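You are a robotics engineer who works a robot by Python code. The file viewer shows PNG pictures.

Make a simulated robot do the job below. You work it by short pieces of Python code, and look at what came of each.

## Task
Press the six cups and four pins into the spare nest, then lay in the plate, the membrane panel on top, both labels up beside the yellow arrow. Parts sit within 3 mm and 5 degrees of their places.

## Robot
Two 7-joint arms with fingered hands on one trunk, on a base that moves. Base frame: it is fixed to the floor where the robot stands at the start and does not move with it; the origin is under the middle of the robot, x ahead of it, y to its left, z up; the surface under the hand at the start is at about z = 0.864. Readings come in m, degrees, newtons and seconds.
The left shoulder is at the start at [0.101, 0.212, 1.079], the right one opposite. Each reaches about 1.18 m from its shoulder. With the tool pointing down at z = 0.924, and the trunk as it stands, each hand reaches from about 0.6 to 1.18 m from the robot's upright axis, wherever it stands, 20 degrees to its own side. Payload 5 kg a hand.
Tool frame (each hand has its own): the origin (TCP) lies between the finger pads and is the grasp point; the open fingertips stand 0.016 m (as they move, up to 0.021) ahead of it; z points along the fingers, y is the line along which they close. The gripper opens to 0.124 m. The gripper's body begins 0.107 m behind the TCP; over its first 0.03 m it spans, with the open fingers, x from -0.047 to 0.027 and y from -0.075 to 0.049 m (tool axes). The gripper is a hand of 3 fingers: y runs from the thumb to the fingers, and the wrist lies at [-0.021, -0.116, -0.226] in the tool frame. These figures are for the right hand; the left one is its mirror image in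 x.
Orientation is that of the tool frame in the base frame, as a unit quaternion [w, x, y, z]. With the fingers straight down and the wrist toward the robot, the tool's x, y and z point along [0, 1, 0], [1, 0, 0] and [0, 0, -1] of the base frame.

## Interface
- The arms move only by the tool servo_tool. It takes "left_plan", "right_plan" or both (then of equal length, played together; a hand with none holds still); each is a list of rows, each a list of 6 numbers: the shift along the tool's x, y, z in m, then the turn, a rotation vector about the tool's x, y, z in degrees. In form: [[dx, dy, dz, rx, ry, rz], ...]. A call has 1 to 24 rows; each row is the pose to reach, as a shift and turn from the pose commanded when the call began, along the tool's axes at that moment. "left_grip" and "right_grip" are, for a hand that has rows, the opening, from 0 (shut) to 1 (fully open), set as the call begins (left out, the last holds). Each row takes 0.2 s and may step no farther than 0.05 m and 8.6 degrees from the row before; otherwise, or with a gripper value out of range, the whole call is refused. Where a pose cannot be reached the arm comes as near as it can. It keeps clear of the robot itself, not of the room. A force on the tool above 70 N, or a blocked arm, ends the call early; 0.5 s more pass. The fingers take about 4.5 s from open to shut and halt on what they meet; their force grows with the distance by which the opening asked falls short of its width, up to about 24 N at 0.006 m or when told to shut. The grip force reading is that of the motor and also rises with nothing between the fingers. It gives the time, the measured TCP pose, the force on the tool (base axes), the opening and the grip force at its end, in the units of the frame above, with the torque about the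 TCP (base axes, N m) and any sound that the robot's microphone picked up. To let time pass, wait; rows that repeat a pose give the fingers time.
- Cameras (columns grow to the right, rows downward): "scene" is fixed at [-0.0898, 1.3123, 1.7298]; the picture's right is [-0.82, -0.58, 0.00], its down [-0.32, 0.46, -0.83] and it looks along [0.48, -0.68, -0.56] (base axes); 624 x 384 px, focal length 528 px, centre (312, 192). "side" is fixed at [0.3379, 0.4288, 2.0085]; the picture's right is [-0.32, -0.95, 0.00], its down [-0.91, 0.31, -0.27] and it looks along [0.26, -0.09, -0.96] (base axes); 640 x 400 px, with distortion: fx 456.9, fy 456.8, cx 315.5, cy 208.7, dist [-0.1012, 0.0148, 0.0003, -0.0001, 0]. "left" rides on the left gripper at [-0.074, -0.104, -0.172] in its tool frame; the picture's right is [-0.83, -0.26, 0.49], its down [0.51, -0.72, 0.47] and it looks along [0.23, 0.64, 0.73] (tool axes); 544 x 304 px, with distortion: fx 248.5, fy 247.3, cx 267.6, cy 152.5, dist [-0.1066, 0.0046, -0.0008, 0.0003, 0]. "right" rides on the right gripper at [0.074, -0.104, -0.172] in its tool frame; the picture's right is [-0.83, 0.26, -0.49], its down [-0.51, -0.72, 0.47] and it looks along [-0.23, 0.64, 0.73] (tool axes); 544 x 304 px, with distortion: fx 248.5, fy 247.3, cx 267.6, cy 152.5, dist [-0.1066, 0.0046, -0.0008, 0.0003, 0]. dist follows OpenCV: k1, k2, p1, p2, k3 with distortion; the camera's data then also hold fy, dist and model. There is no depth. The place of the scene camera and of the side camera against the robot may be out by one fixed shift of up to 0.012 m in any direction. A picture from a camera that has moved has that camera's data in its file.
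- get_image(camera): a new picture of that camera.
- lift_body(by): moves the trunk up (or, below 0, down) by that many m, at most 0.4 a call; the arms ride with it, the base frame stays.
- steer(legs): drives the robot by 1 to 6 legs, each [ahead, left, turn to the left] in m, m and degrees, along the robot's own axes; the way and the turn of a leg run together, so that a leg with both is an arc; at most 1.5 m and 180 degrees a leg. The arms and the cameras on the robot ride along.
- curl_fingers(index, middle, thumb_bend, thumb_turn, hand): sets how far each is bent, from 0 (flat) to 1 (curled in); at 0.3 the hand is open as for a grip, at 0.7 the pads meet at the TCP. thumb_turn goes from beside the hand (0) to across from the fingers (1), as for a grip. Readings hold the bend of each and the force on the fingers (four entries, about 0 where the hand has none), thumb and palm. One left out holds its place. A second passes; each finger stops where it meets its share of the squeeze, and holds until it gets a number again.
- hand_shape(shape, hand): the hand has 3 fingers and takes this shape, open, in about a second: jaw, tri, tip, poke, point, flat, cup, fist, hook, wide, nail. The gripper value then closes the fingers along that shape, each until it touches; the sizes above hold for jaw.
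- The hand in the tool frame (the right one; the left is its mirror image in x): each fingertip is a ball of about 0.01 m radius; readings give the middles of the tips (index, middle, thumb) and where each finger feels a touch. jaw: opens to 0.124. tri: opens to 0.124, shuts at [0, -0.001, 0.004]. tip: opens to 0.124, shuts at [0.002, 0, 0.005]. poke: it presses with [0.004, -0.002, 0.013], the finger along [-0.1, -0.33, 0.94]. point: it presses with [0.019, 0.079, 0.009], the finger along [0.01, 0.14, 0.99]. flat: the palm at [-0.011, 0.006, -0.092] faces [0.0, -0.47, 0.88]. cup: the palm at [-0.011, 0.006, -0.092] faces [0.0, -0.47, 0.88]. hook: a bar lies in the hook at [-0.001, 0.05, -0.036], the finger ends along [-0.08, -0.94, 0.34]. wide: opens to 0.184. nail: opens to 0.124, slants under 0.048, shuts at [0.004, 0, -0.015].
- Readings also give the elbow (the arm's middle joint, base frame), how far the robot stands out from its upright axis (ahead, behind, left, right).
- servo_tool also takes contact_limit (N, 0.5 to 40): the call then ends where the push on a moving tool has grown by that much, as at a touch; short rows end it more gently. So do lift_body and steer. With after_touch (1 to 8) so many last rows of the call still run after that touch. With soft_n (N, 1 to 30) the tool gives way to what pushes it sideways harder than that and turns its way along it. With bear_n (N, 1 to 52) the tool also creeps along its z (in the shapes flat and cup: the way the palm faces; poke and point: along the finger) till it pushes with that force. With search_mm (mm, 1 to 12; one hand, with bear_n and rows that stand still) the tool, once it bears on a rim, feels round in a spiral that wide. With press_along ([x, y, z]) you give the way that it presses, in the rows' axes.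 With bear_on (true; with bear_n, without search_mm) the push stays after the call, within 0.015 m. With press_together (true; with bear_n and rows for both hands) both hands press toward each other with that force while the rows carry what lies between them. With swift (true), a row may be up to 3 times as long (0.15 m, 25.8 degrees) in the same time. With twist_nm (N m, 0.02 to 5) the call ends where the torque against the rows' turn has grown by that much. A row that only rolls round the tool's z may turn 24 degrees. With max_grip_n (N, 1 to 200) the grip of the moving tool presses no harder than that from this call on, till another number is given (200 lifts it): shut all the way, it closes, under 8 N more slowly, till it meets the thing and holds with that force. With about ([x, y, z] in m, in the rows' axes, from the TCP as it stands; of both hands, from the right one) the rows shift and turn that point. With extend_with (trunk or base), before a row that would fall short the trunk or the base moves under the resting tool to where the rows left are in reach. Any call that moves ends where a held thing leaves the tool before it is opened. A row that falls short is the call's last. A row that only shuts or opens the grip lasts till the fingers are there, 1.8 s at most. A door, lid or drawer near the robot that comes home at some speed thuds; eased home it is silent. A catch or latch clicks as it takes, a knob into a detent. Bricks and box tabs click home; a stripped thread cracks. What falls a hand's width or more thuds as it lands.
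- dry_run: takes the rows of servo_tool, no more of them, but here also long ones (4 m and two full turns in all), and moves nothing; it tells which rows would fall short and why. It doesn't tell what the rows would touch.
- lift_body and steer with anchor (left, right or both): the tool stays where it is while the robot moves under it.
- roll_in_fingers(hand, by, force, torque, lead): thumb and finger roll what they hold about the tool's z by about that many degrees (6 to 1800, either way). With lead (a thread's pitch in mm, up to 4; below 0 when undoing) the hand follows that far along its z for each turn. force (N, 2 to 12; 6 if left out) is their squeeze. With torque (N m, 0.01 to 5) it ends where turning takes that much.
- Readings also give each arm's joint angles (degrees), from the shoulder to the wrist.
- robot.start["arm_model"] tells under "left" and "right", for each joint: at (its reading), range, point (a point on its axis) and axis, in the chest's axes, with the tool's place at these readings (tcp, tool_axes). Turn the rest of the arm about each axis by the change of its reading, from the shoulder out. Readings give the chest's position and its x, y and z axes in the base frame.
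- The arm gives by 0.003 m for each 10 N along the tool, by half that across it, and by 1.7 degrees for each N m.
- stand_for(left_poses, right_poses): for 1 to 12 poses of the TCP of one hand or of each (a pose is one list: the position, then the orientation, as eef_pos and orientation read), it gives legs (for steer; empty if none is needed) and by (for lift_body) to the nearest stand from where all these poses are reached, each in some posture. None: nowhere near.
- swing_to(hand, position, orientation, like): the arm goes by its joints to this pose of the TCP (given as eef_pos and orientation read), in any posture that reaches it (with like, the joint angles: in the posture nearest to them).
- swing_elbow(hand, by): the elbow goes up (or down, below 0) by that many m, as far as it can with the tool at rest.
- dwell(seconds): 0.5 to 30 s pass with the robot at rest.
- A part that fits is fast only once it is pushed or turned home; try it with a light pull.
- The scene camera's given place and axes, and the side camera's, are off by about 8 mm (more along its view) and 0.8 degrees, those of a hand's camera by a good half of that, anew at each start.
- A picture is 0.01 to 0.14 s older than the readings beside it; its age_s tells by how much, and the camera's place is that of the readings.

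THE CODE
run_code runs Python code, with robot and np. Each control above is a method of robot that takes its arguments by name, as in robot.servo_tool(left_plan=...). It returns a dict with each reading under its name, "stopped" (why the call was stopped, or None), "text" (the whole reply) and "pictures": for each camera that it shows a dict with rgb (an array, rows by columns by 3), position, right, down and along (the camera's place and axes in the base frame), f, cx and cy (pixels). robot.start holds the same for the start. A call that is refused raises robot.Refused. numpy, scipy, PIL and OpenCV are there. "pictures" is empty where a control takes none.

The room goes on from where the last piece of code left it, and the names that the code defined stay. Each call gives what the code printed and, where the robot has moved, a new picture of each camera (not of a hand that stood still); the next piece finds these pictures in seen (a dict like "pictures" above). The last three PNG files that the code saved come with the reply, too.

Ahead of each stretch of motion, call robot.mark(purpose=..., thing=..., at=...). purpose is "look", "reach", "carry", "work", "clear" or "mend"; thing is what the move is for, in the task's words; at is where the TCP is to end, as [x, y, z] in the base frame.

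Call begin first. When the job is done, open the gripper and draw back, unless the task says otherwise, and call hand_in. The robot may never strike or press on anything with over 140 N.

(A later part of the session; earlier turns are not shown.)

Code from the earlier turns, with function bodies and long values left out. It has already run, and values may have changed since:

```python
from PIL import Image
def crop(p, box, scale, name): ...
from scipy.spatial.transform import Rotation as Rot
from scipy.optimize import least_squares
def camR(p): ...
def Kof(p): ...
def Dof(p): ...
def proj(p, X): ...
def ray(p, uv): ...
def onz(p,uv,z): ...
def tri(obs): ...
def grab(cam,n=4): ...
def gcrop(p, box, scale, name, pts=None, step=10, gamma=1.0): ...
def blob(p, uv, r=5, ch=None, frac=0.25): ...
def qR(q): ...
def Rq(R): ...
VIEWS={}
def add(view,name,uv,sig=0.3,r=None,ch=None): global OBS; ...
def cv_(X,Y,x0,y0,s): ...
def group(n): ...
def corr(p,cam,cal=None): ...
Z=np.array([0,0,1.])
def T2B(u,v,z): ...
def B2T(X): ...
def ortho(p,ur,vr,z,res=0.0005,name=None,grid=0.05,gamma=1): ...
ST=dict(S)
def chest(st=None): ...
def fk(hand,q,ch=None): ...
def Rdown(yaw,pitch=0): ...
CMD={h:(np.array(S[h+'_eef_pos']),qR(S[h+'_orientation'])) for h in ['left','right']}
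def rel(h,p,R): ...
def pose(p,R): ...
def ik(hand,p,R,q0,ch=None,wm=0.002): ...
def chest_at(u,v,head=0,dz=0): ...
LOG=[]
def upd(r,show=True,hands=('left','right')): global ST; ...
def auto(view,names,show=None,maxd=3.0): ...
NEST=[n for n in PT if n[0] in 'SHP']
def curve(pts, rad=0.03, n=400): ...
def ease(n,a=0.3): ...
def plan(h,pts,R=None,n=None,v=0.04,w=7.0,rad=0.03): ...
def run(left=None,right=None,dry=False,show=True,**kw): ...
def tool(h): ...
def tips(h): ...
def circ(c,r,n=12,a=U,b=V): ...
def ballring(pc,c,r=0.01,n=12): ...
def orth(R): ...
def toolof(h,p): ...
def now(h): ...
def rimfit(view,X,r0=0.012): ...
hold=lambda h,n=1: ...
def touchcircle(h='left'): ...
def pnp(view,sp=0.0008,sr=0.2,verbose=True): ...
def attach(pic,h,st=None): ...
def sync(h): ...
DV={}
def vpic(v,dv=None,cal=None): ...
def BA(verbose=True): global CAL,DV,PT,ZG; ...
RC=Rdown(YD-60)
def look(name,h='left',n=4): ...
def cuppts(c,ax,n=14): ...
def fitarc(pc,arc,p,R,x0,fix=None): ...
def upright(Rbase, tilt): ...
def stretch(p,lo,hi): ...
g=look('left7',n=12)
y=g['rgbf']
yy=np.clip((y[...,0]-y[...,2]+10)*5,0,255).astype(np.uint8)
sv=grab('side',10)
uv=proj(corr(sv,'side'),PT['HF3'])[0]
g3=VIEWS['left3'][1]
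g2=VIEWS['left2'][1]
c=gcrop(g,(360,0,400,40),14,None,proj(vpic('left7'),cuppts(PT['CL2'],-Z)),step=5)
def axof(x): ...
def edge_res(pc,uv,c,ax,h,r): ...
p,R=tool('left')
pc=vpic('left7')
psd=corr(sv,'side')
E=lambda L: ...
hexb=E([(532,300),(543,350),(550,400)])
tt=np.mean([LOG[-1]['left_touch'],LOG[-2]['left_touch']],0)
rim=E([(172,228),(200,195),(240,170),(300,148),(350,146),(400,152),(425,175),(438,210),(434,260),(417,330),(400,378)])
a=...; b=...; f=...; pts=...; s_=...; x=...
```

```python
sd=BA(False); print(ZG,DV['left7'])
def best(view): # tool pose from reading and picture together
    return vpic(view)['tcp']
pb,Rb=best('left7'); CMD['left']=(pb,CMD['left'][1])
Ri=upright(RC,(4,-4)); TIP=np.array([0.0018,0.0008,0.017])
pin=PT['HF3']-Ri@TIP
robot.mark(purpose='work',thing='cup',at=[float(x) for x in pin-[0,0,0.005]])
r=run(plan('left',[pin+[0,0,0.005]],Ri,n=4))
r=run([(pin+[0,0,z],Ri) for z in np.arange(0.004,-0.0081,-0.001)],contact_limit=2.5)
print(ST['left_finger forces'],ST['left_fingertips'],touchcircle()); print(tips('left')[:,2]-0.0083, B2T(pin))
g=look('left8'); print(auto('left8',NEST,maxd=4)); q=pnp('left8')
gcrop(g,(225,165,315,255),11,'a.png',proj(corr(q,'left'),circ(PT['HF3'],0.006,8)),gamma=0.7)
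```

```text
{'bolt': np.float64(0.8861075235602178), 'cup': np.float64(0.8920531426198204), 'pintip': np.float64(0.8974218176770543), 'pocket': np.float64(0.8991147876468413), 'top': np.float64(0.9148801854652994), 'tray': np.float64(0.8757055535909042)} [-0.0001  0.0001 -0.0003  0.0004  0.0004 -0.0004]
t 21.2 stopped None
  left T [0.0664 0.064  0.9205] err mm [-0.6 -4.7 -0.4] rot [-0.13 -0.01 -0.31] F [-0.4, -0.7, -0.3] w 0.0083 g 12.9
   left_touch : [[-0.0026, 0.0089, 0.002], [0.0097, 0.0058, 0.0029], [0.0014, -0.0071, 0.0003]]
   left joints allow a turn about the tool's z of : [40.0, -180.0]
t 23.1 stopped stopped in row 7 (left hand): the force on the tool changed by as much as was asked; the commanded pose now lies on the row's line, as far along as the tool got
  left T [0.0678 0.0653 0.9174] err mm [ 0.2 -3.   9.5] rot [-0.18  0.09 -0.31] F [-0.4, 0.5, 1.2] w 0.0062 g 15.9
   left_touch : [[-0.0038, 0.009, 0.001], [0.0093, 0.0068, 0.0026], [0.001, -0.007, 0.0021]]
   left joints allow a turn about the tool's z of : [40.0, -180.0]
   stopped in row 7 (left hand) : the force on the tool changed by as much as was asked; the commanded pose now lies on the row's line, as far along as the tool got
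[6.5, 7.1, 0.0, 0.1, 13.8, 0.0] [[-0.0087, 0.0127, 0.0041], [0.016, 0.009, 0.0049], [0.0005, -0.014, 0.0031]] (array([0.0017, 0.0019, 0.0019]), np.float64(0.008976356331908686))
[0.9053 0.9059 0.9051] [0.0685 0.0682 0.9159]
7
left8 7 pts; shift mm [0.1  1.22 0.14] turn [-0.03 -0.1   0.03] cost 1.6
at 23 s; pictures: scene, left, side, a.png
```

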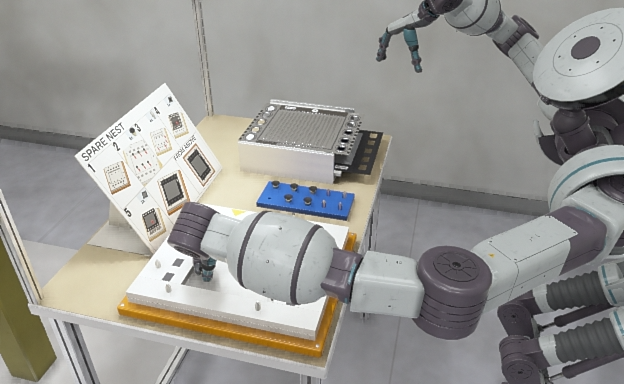

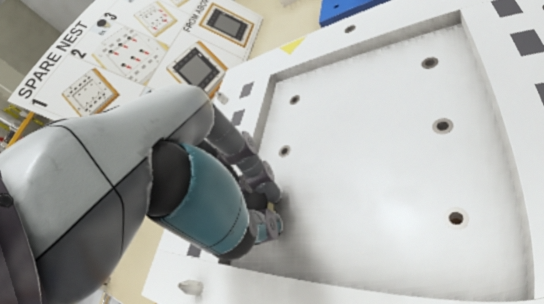

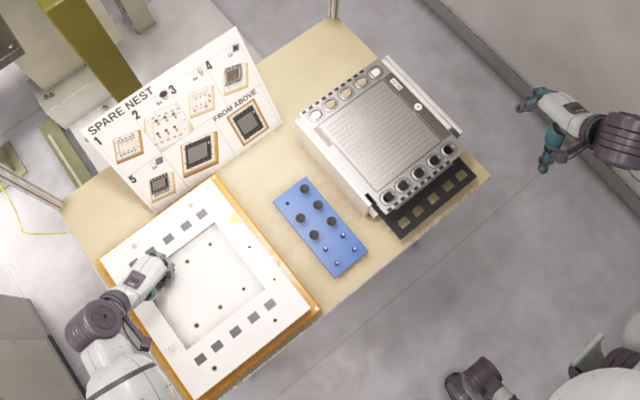

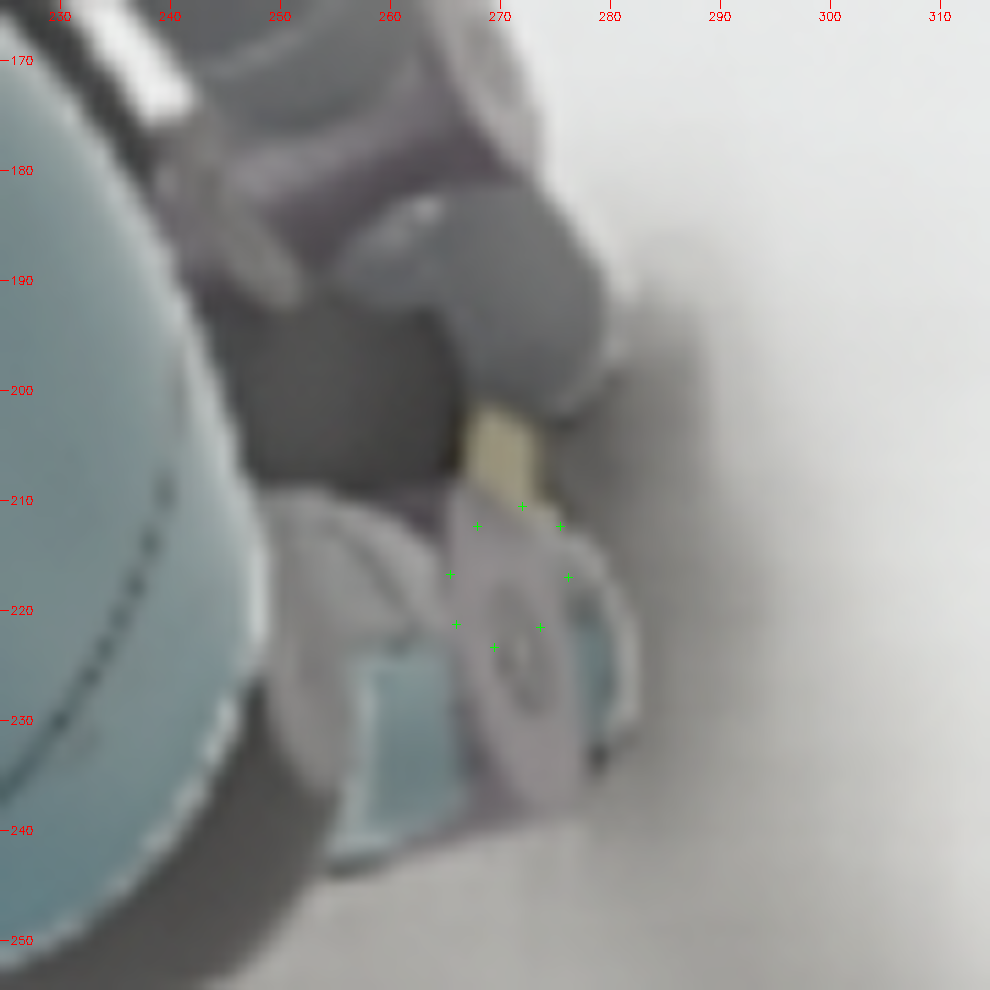

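```python
def locate(name,h='left',n=3):
    look(name,h,n); k=auto(name,NEST,maxd=5)
    q=pnp(name,sp=0.002,sr=0.15); p,R=toolof(h,q)
    return p,R,corr(q,h)
q=pnp('left8',sp=0.002,sr=0.15); p,R=toolof('left',q); print('true',B2T(p),'hole in tool',R.T@(PT['HF3']-p))
CMD['left']=(p,Ri)
TIP=np.array([0.0015,0.0012,0.0185]); pin=PT['HF3']-Ri@TIP; print('shift',B2T(pin)-B2T(p))
r=run([(p+[0,0,0.002],Ri),(pin+[0,0,0.002],Ri)]+[(pin+[0,0,z],Ri) for z in np.arange(0.001,-0.0081,-0.001)],contact_limit=4)
print(ST['left_finger forces'],ST['left_fingertips'],touchcircle())
p,R,pc=locate('left9'); print('true',B2T(p),'hole in tool',R.T@(PT['HF3']-p))
gcrop(pc,(225,165,315,255),11,'a.png',proj(pc,circ(PT['HF3'],0.003,8)),gamma=0.7)
```

```text
left8 7 pts; shift mm [0.09 1.37 0.36] turn [-0.01 -0.05  0.  ] cost 0.7
true [0.0683 0.0666 0.9178] hole in tool [ 0.0027 -0.0007  0.0189]
shift [ 0.0002  0.0021 -0.0004]
t 25.3 stopped stopped in row 9 (left hand): the force on the tool changed by as much as was asked; the commanded pose now lies on the row's line, as far along as the tool got
  left T [0.0681 0.0688 0.916 ] err mm [-0.4 -0.   6.7] rot [-0.17  0.09 -0.42] F [0.0, 0.2, 0.5] w 0.0082 g 18.2
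   left_touch : [[-0.0044, 0.0084, 0.0021], [0.0101, 0.0058, 0.0029], [0.0014, -0.0053, 0.0012]]
   left joints allow a turn about the tool's z of : [40.0, -180.0]
   stopped in row 9 (left hand) : the force on the tool changed by as much as was asked; the commanded pose now lies on the row's line, as far along as the tool got
[8.5, 8.0, 0.0, 0.0, 15.4, 0.0] [[-0.0087, 0.0127, 0.0041], [0.0164, 0.0084, 0.0037], [0.0005, -0.014, 0.0031]] (array([0.0021, 0.0031, 0.0021]), np.float64(0.008418712982769356))
left9 7 pts; shift mm [0.9  0.27 0.58] turn [-0.01 -0.03  0.08] cost 0.8
true [0.069  0.0688 0.9166] hole in tool [0.0011 0.001  0.0177]
at 25 s; pictures: scene, side, a.png
```

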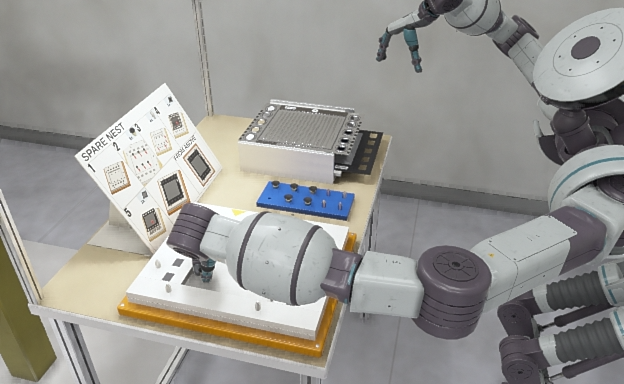

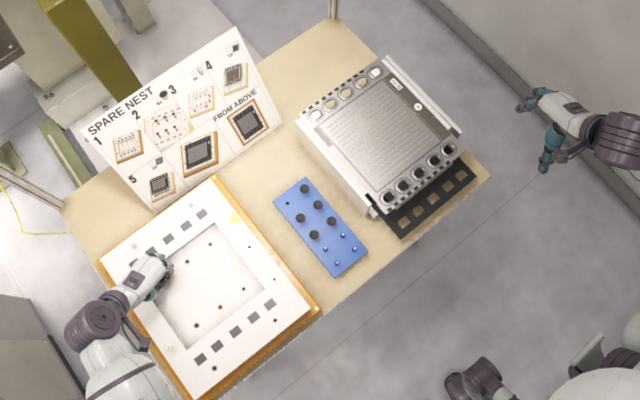

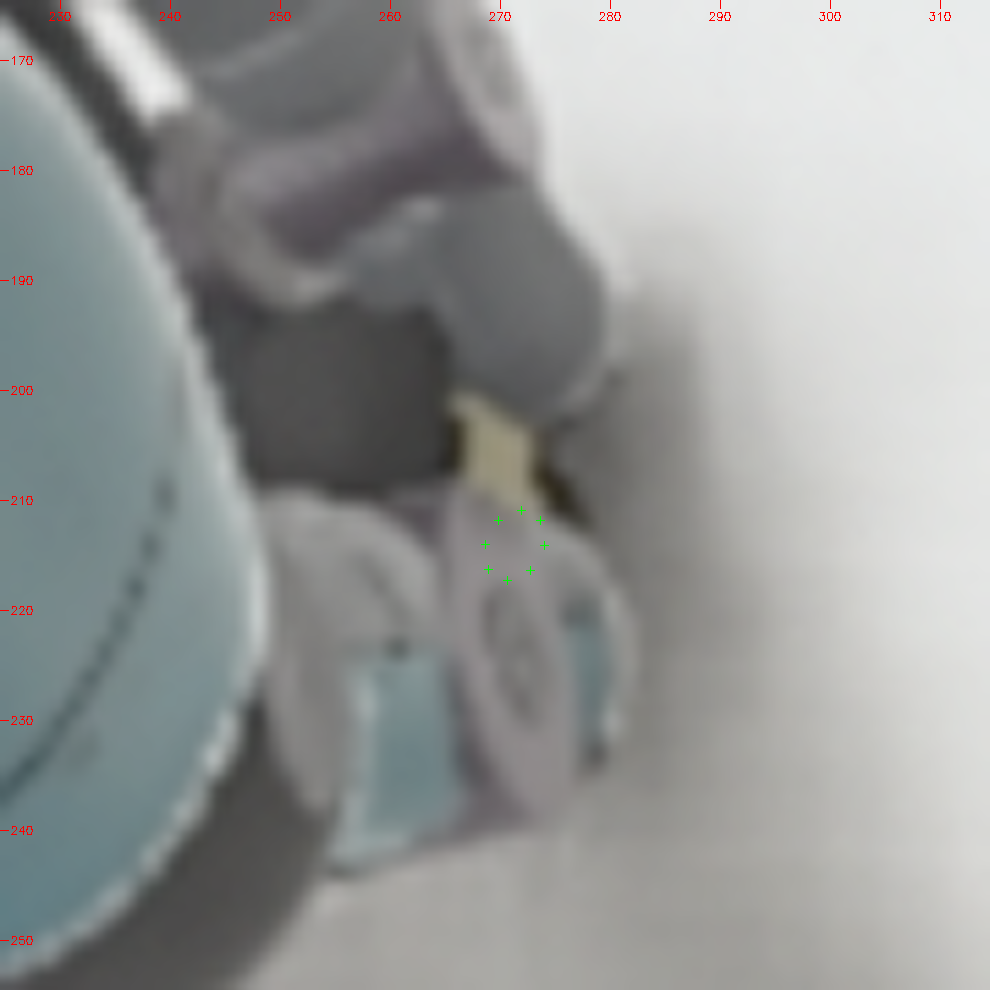

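```python
CMD['left']=(p,Ri)
down=lambda h:[float(v) for v in CMD[h][1].T@(-Z)]
r=run(hold('left',3),bear_n=10,search_mm=3,press_along=down('left'))
print(ST['left_finger forces'],ST['left_fingertips'],ST.get('left_touch'))
p,R,pc=locate('left10'); print('true',B2T(p),'hole in tool',R.T@(PT['HF3']-p))
gcrop(pc,(225,165,315,255),11,'a.png',proj(pc,circ(PT['HF3'],0.003,8)+circ(PT['HF3']+[0,0,0.016],0.012,12)),gamma=0.7)
```

```text
t 42.3 stopped None
  left T [0.0687 0.0696 0.9159] err mm [-0.6  0.7 -0.7] rot [-0.13 -0.02 -0.16] F [-0.1, -1.0, 6.6] w 0.0067 g 17.8
   left_mean force : [-0.54, 0.11, 4.49]
   left_touch : [[-0.0043, 0.009, 0.0035], [0.0097, 0.0077, 0.0042], [-0.0013, -0.0088, 0.0065]]
   right_mean force : [0.0, 0.01, 0.04]
   left joints allow a turn about the tool's z of : [40.0, -180.0]
   the left tool went since the first touch : [-0.0014, 0.0009, -0.0003]
[14.4, 14.3, 0.1, 0.0, 23.0, 0.1] [[-0.0087, 0.0127, 0.0041], [0.0158, 0.0092, 0.0046], [0.0, -0.0131, 0.0024]] [[-0.0043, 0.009, 0.0035], [0.0097, 0.0077, 0.0042], [-0.0013, -0.0088, 0.0065]]
left10 7 pts; shift mm [-0.83 -0.15 -0.15] turn [ 0.03 -0.04 -0.06] cost 0.6
true [0.0679 0.0698 0.9157] hole in tool [0.0016 0.0025 0.017 ]
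at 42 s; pictures: scene, side, a.png
```

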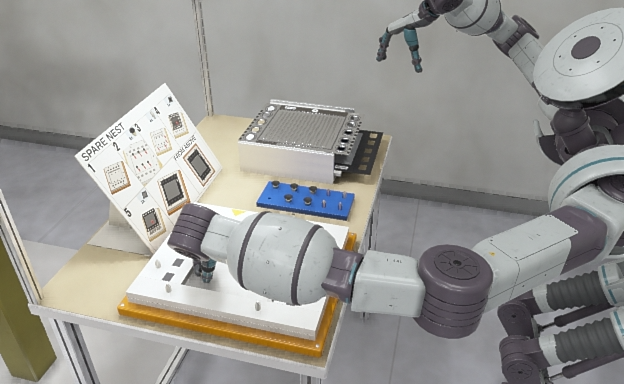

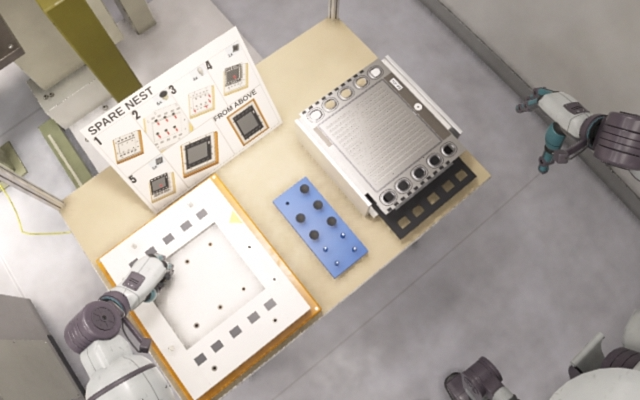

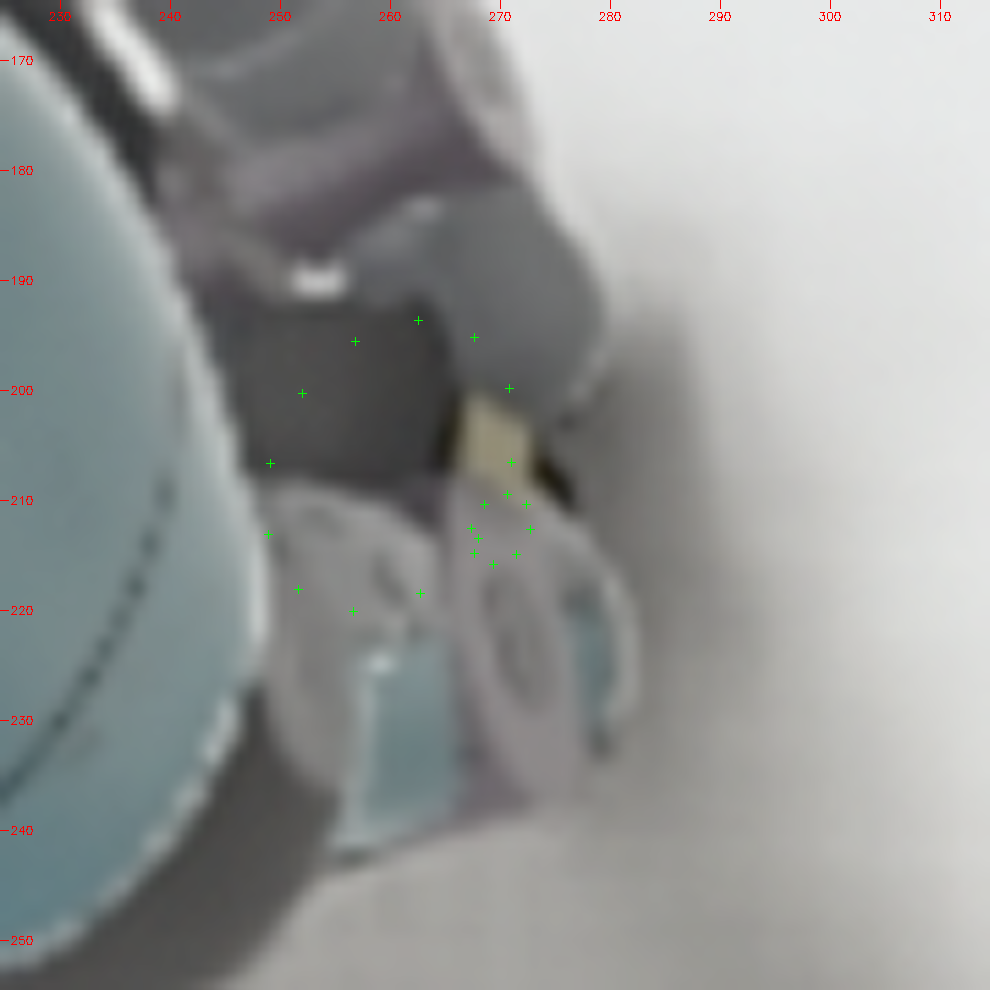

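```python
print(LOG[-1]['text'])
g=look('left10',n=10); pc['rgb']=g['rgb']; pc['rgbf']=g['rgbf']
ims=[]
for k in ['HF2','HN3','HN2']:
    uv=proj(pc,PT[k])[0]; x0,y0=int(uv[0])-18,int(uv[1])-18
    ims.append(gcrop(pc,(x0,y0,x0+36,y0+36),12,None,proj(pc,circ(PT[k],0.003,8)+circ(PT[k],0.006,8))))
Image.fromarray(np.hstack(ims)).save('a.png')
s=grab('scene',10); ps=corr(s,'scene'); uv=proj(ps,PT['HF3'])[0]; x0,y0=int(uv[0])-18,int(uv[1])-24
a=gcrop(s,(x0,y0,x0+36,y0+36),18,None,proj(ps,[PT['HF3']]+ballring(ps,p+R@ST['left_fingertips'][2],0.01)),gamma=0.8,step=5)
sv=grab('side',10); psd=corr(sv,'side'); uv=proj(psd,PT['HF3'])[0]; x0,y0=int(uv[0])-20,int(uv[1])-18
b=gcrop(sv,(x0,y0,x0+36,y0+36),18,None,proj(psd,cuppts(PT['HF3']+[0,0,0.024],-Z)),step=5,gamma=0.8)
Image.fromarray(np.hstack([a,b])).save('b.png')
gcrop(pc,(235,182,290,227),18,'c.png',proj(pc,cuppts(PT['HF3']+[0,0,0.024],-Z)+circ(PT['HF3'],0.006,8)),gamma=0.6,step=5)
```

```text
time_s: 42.3
left_eef_pos: [0.5802, 0.7354, 0.9159]
left_orientation: [0.018, 0.905, 0.422, 0.046]
left_force: [-0.1, -1.0, 6.6]
left_mean force: [-0.54, 0.11, 4.49]
left_wrist_torque: [-0.03, 0.14, 0.01]
left_grip_width: 0.0067
left_grasp_force: 17.8
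left_shape: jaw
left_bend: [0.69, 0.7, 0.67, 1.0]
left_finger forces: [14.4, 14.3, 0.1, 0.0, 23.0, 0.1]
left_fingertips: [[-0.0087, 0.0127, 0.0041], [0.0158, 0.0092, 0.0046], [0.0, -0.0131, 0.0024]]
left_touch: [[-0.0043, 0.009, 0.0035], [0.0097, 0.0077, 0.0042], [-0.0013, -0.0088, 0.0065]]
left_joint angles: [-46.4, 128.0, 84.6, 58.6, 126.6, -66.5, -61.7]
left_elbow: [0.0629, 0.6838, 1.1146]
right_eef_pos: [0.5765, -0.1503, 1.121]
right_orientation: [-0.001, 0.765, 0.644, 0.001]
right_force: [-0.5, -0.2, -1.4]
right_mean force: [0.0, 0.01, 0.04]
right_wrist_torque: [0.04, 0.01, -0.02]
right_grip_width: 0.1237
right_grasp_force: 0.0
right_shape: jaw
right_bend: [0.3, 0.3, 0.3, 0.97]
right_finger forces: [0.0, 0.0, 0.0, 0.0, 0.0, 0.1]
right_fingertips: [[0.0096, 0.0709, 0.0039], [-0.016, 0.0724, 0.0047], [0.0005, -0.0722, 0.0017]]
right_joint angles: [146.3, 73.6, -73.9, 122.8, 76.7, -107.8, 71.1]
right_elbow: [0.3338, -0.525, 1.1419]
left joints allow a turn about the tool's z of: [40.0, -180.0]
the left tool went since the first touch: [-0.0014, 0.0009, -0.0003]
trunk travel left (down, up): [-0.266, 0.298]
robot x, y, heading: [-0.1366, 0.0046, 20.6]
stands out: [0.974, 0.299, 0.681, 0.747]
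chest position: [-0.0559, 0.035, 1.0898]
chest axes: [[0.7532, 0.2786, -0.5959], [-0.3466, 0.938, 0.0004], [0.5591, 0.2062, 0.8031]]
at 42 s; pictures: a.png, b.png, c.png
```

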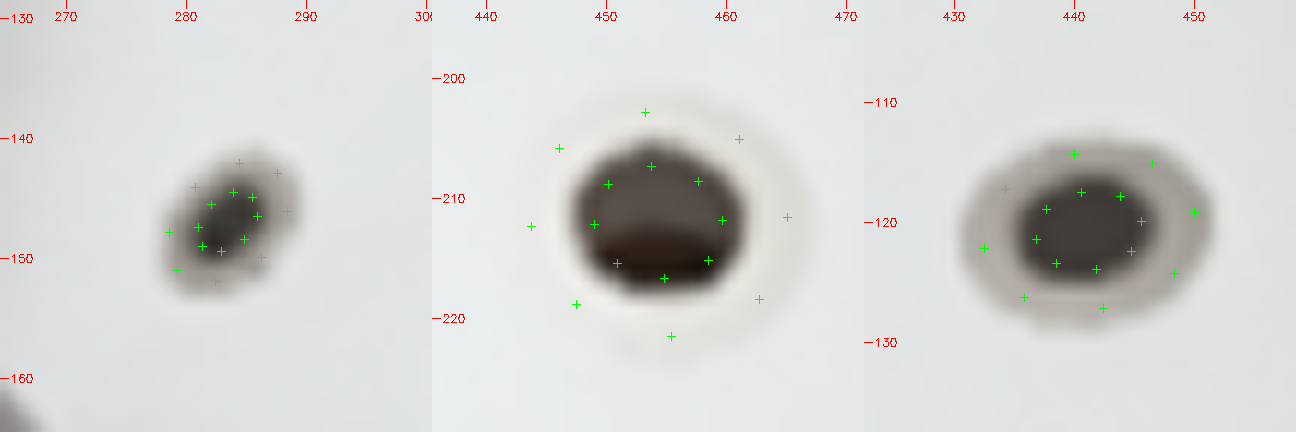

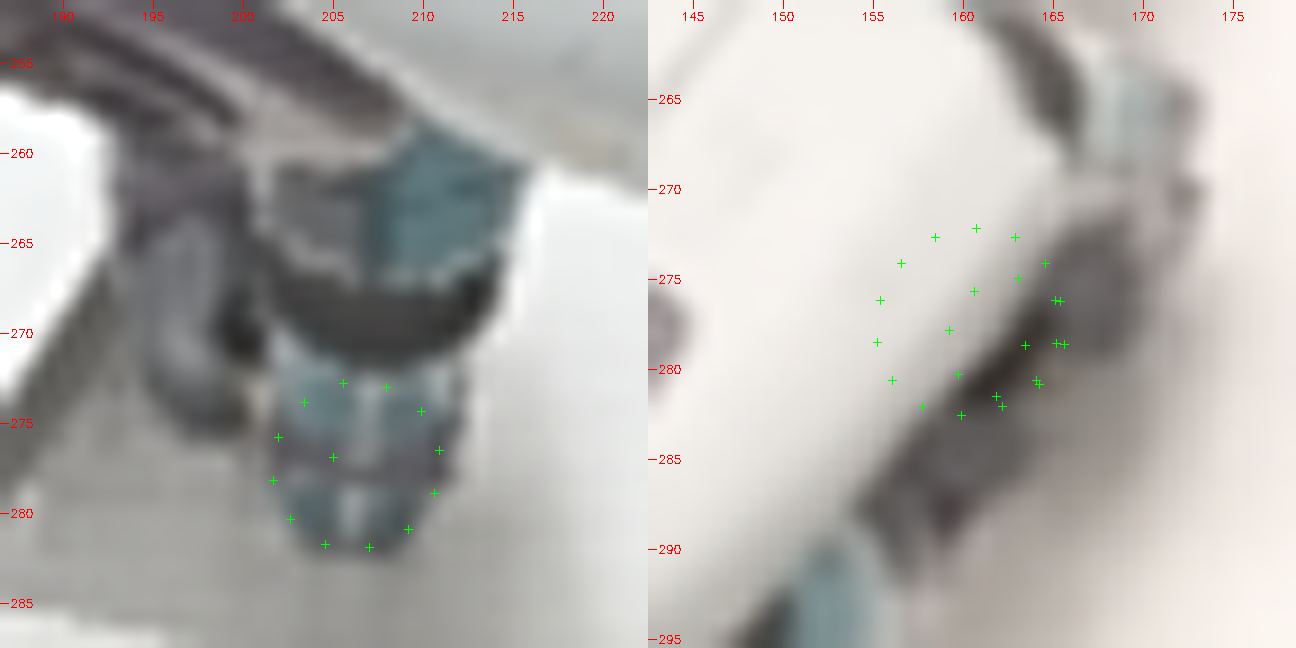

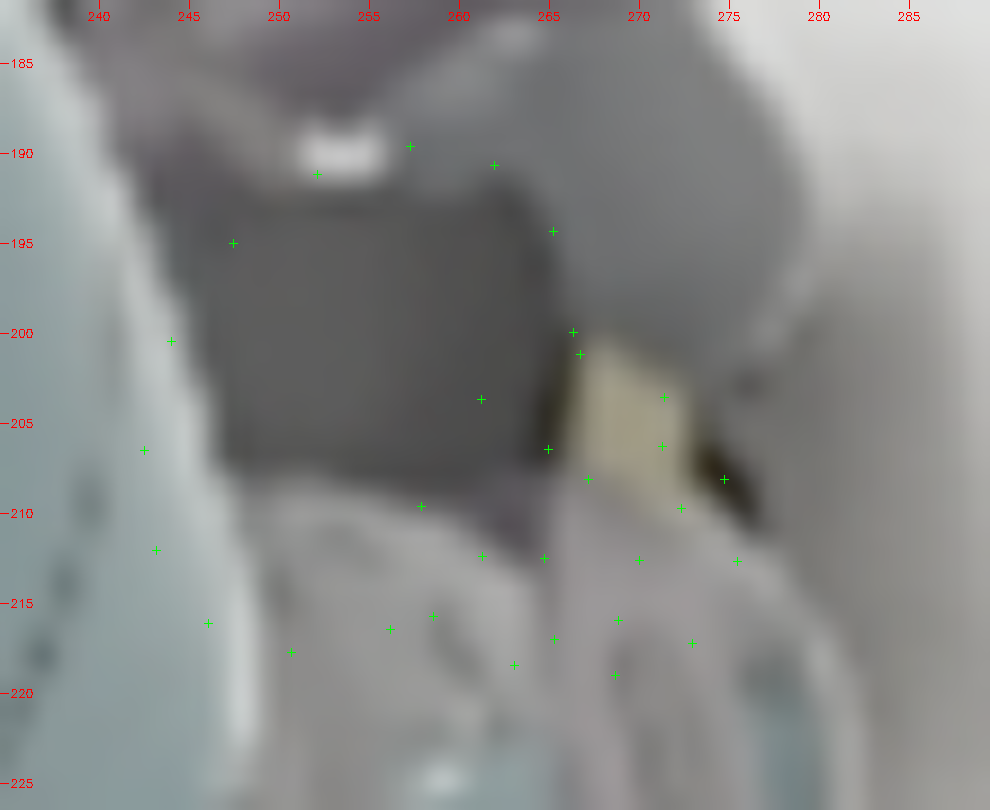

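```python
for i in range(3):
    r=upd(robot.dwell(seconds=0.5),False)
    print(r['left_eef_pos'],r['left_force'],r.get('left_mean force'),r['left_wrist_torque'],r['left_finger forces'],r['left_touch'],r['left_grasp_force'])
```

```text
[0.5802, 0.7355, 0.9159] [-0.2, -1.1, 7.4] [0.3, -0.46, 7.16] [0.05, 0.09, 0.01] [14.4, 14.4, 0.1, 0.1, 23.4, 0.0] [[-0.004, 0.0083, 0.0034], [0.0084, 0.0065, 0.005], [-0.0012, -0.0087, 0.0056]] 17.9
[0.5802, 0.7355, 0.9159] [-0.4, -0.8, 6.9] [0.35, -0.52, 6.77] [0.05, 0.13, 0.03] [14.4, 14.5, 0.0, 0.0, 23.2, 0.0] [[-0.0043, 0.0091, 0.0033], [0.0086, 0.0072, 0.0039], [-0.0019, -0.0092, 0.0068]] 18.6
[0.5802, 0.7355, 0.9159] [0.2, -0.6, 6.8] [0.14, -0.87, 6.64] [0.03, 0.11, 0.01] [14.4, 14.3, 0.0, 0.0, 23.0, 0.0] [[-0.0044, 0.0092, 0.0031], [0.0085, 0.0068, 0.0037], [-0.0007, -0.0093, 0.0054]] 17.8
at 44 s; pictures: scene, side
```

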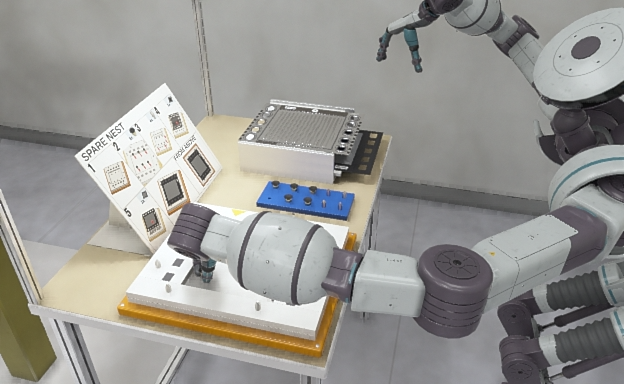

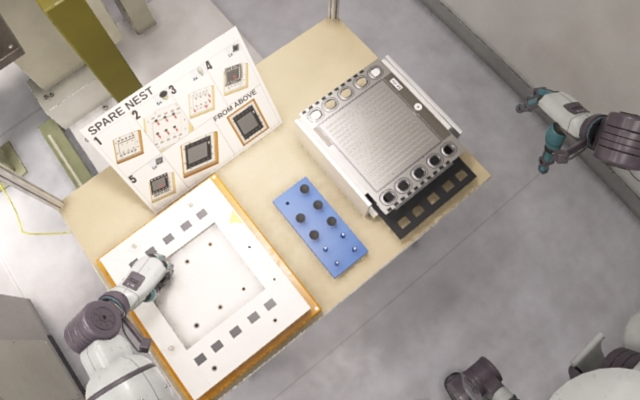

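```python
CMD['left']=(p-[0,0,0.002],Ri)
r=run([(p-[0,0,0.0005],Ri),(p,Ri),(p,Ri)],left_grip=0.145)
print(ST['left_finger forces'],ST['left_fingertips'],r.get('left_touch'))
p,R,pc=locate('left11'); print('true',B2T(p),'hole in tool',R.T@(PT['HF3']-p))
gcrop(pc,(225,165,315,255),11,'a.png',proj(pc,circ(PT['HF3']+[0,0,0.016],0.012,12)),gamma=0.7)
```

```text
t 44.8 stopped None
  left T [0.0688 0.0691 0.9155] err mm [ 1.1 -0.3 -0.2] rot [-0.07  0.14 -0.31] F [1.0, -0.8, 3.0] w 0.0173 g 0.0
   left_touch : [[-0.0014, 0.0114, 0.0041], [0.0074, 0.0101, 0.004], [-0.0046, -0.0183, 0.0153]]
   left joints allow a turn about the tool's z of : [40.0, -180.0]
[0.3, 0.5, 0.0, 0.1, 3.1, 0.1] [[-0.0087, 0.0174, 0.0041], [0.0153, 0.0143, 0.0041], [0.0003, -0.0164, 0.0018]] [[-0.0014, 0.0114, 0.0041], [0.0074, 0.0101, 0.004], [-0.0046, -0.0183, 0.0153]]
left11 7 pts; shift mm [-0.7  -0.45  0.27] turn [ 0.01 -0.06 -0.03] cost 0.5
true [0.068  0.0689 0.9158] hole in tool [0.002  0.0017 0.017 ]
at 45 s; pictures: scene, left, side, a.png
```

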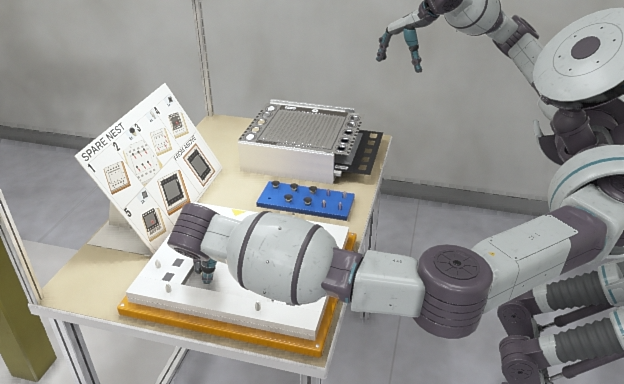

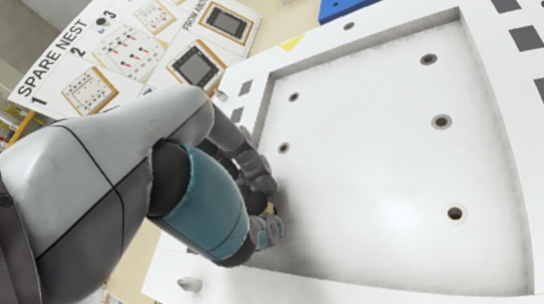

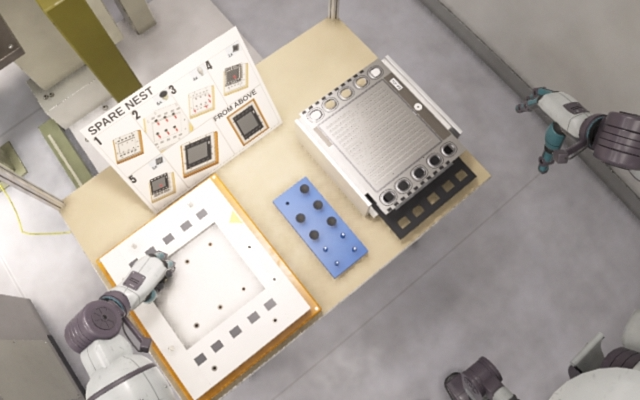

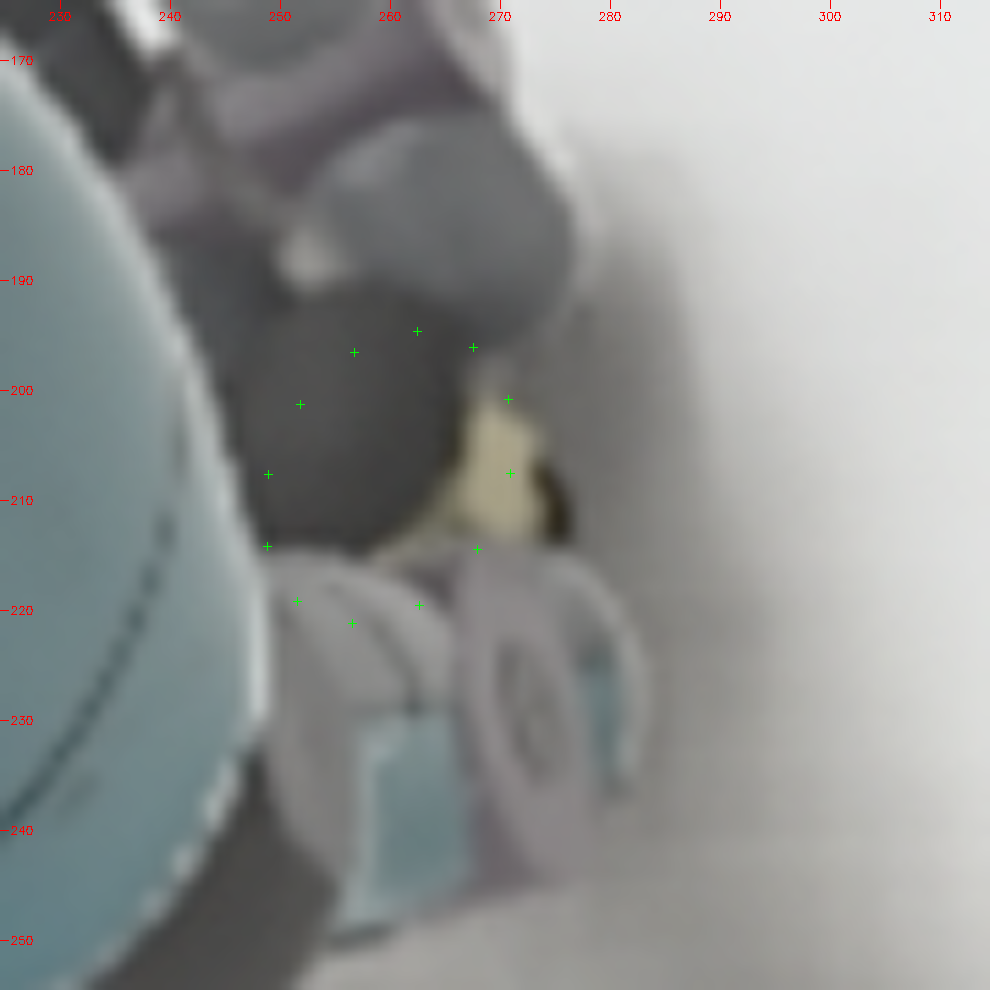

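```python
CMD['left']=(p-[0,0,0.0009],Ri)
r=run([(p+[0,0,0.001],Ri),(p+[0,0,0.002],Ri),(p+[0,0,0.003],Ri),(p+[0,0,0.004],Ri)],left_grip=0.25)
print(ST['left_finger forces'],ST['left_fingertips'],r.get('left_touch'))
p,R,pc=locate('left12'); print('true',B2T(p),'hole in tool',R.T@(PT['HF3']-p))
gcrop(pc,(225,165,315,255),11,'a.png',proj(pc,circ(PT['HF3']+[0,0,0.016],0.012,12)),gamma=0.7)
```

```text
t 46.3 stopped None
  left T [0.0678 0.0699 0.9199] err mm [-0.5  0.8  0.1] rot [-0.08  0.13 -0.16] F [-0.2, 0.4, -0.2] w 0.0322 g 0.1
   left joints allow a turn about the tool's z of : [40.0, -180.0]
[0.1, 0.1, 0.0, 0.1, 0.1, 0.1] [[-0.0084, 0.0247, 0.0051], [0.0157, 0.0253, 0.0051], [-0.0004, -0.0287, 0.0035]] None
left12 7 pts; shift mm [-0.33  0.42 -0.23] turn [ 0.01 -0.06 -0.1 ] cost 0.6
true [0.0677 0.0704 0.9197] hole in tool [0.0012 0.0029 0.0209]
at 46 s; pictures: scene, left, side, a.png
```

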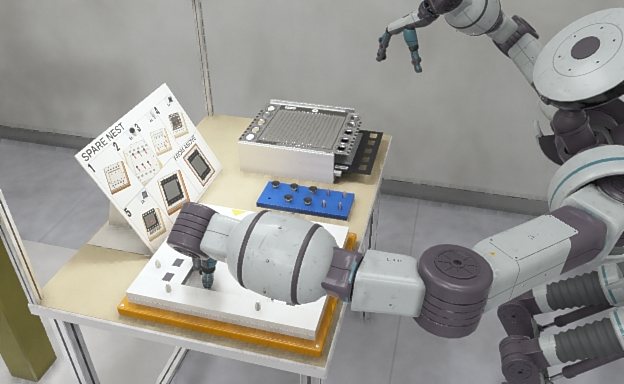

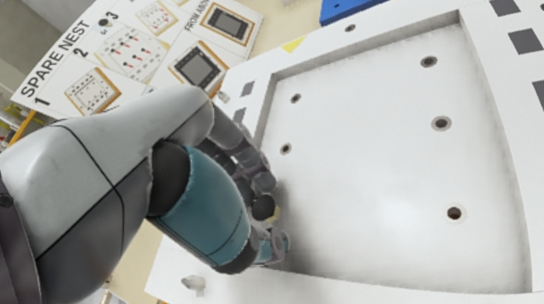

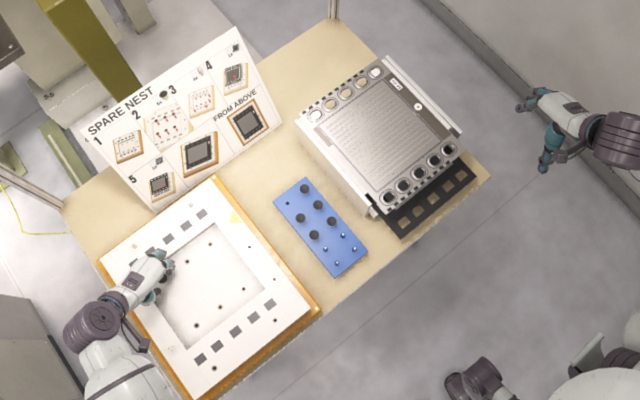

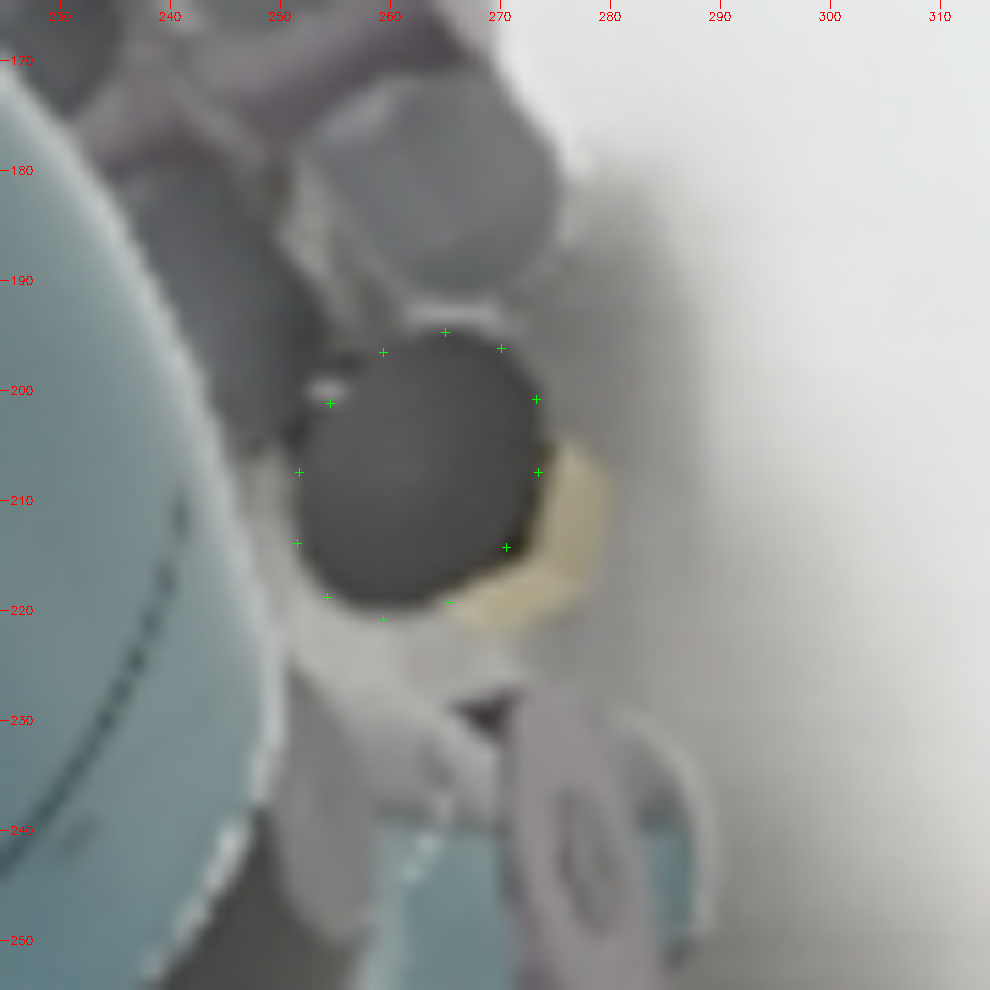

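```python
CMD['left']=(p,Ri)
top=PT['HF3']+[0,0,0.016]
pp=top-RC@np.array([0.003,0.001,0.0175])
robot.mark(purpose='work',thing='cup',at=[float(x) for x in pp-[0,0,0.004]])
r=run(plan('left',[pp],RC,n=3))
r=run(hold('left',1),left_grip=0.03)
print(ST['left_fingertips'])
p,R,pc=locate('left13'); print('true',B2T(p),'top in tool',R.T@(top-p))
CMD['left']=(p,RC)
r=run([(pp-[0,0,z],RC) for z in np.arange(0,0.0181,0.002)],contact_limit=22)
print(ST['left_finger forces'],ST['left_fingertips'],ST['left_wrist_torque'])
p,R,pc=locate('left14'); print('true',B2T(p),'top in tool',R.T@(top-p))
gcrop(pc,(225,165,315,255),11,'a.png',proj(pc,cuppts(top,-Z)),gamma=0.7)
```

```text
t 47.4 stopped None
  left T [0.0688 0.0681 0.9323] err mm [-0.5  0.7 -0.3] rot [-0.16 -0.2  -0.1 ] F [0.2, -0.2, -0.4] w 0.0299 g 0.0
   left joints allow a turn about the tool's z of : [30.0, -160.0]
t 48.8 stopped None
  left T [0.0688 0.068  0.9323] err mm [-0.5  0.6 -0.3] rot [-0.16 -0.2  -0.1 ] F [-0.8, -0.2, 0.5] w 0.0039 g 0.0
   left_mean force : [0.11, 0.0, -0.39]
   right_mean force : [0.1, -0.29, 0.05]
   left joints allow a turn about the tool's z of : [30.0, -160.0]
[[-0.0088, 0.0115, 0.0049], [0.0155, 0.0113, 0.005], [-0.0004, -0.0134, 0.0039]]
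left13 9 pts; shift mm [ 0.16 -0.3   0.03] turn [-0.01  0.06 -0.08] cost 0.7
true [0.0688 0.0677 0.9323] top in tool [0.003  0.0014 0.0172]
t 51.3 stopped None
  left T [0.0696 0.0652 0.9274] err mm [ 1.3 -1.8 12.8] rot [ 0.24 -0.52 -0.35] F [1.6, 2.9, 21.6] w 0.0054 g 8.0
   left_touch : [[-0.003, 0.0083, 0.0141], [0.0099, 0.0045, 0.0131], [0.0034, -0.0119, 0.0122]]
   left joints allow a turn about the tool's z of : [30.0, -160.0]
   heard : snap
[1.3, 16.8, 0.1, 0.1, 10.0, 0.0] [[-0.0095, 0.0072, 0.0035], [0.0147, 0.0092, 0.0029], [0.0002, -0.011, 0.0032]] [0.14, -0.14, 0.03]
left14 9 pts; shift mm [0.36 0.1  0.45] turn [-0.03  0.01  0.08] cost 0.7
true [0.07   0.0651 0.9278] top in tool [ 0.0031 -0.0014  0.0128]
at 51 s; pictures: scene, left, side, a.png
```

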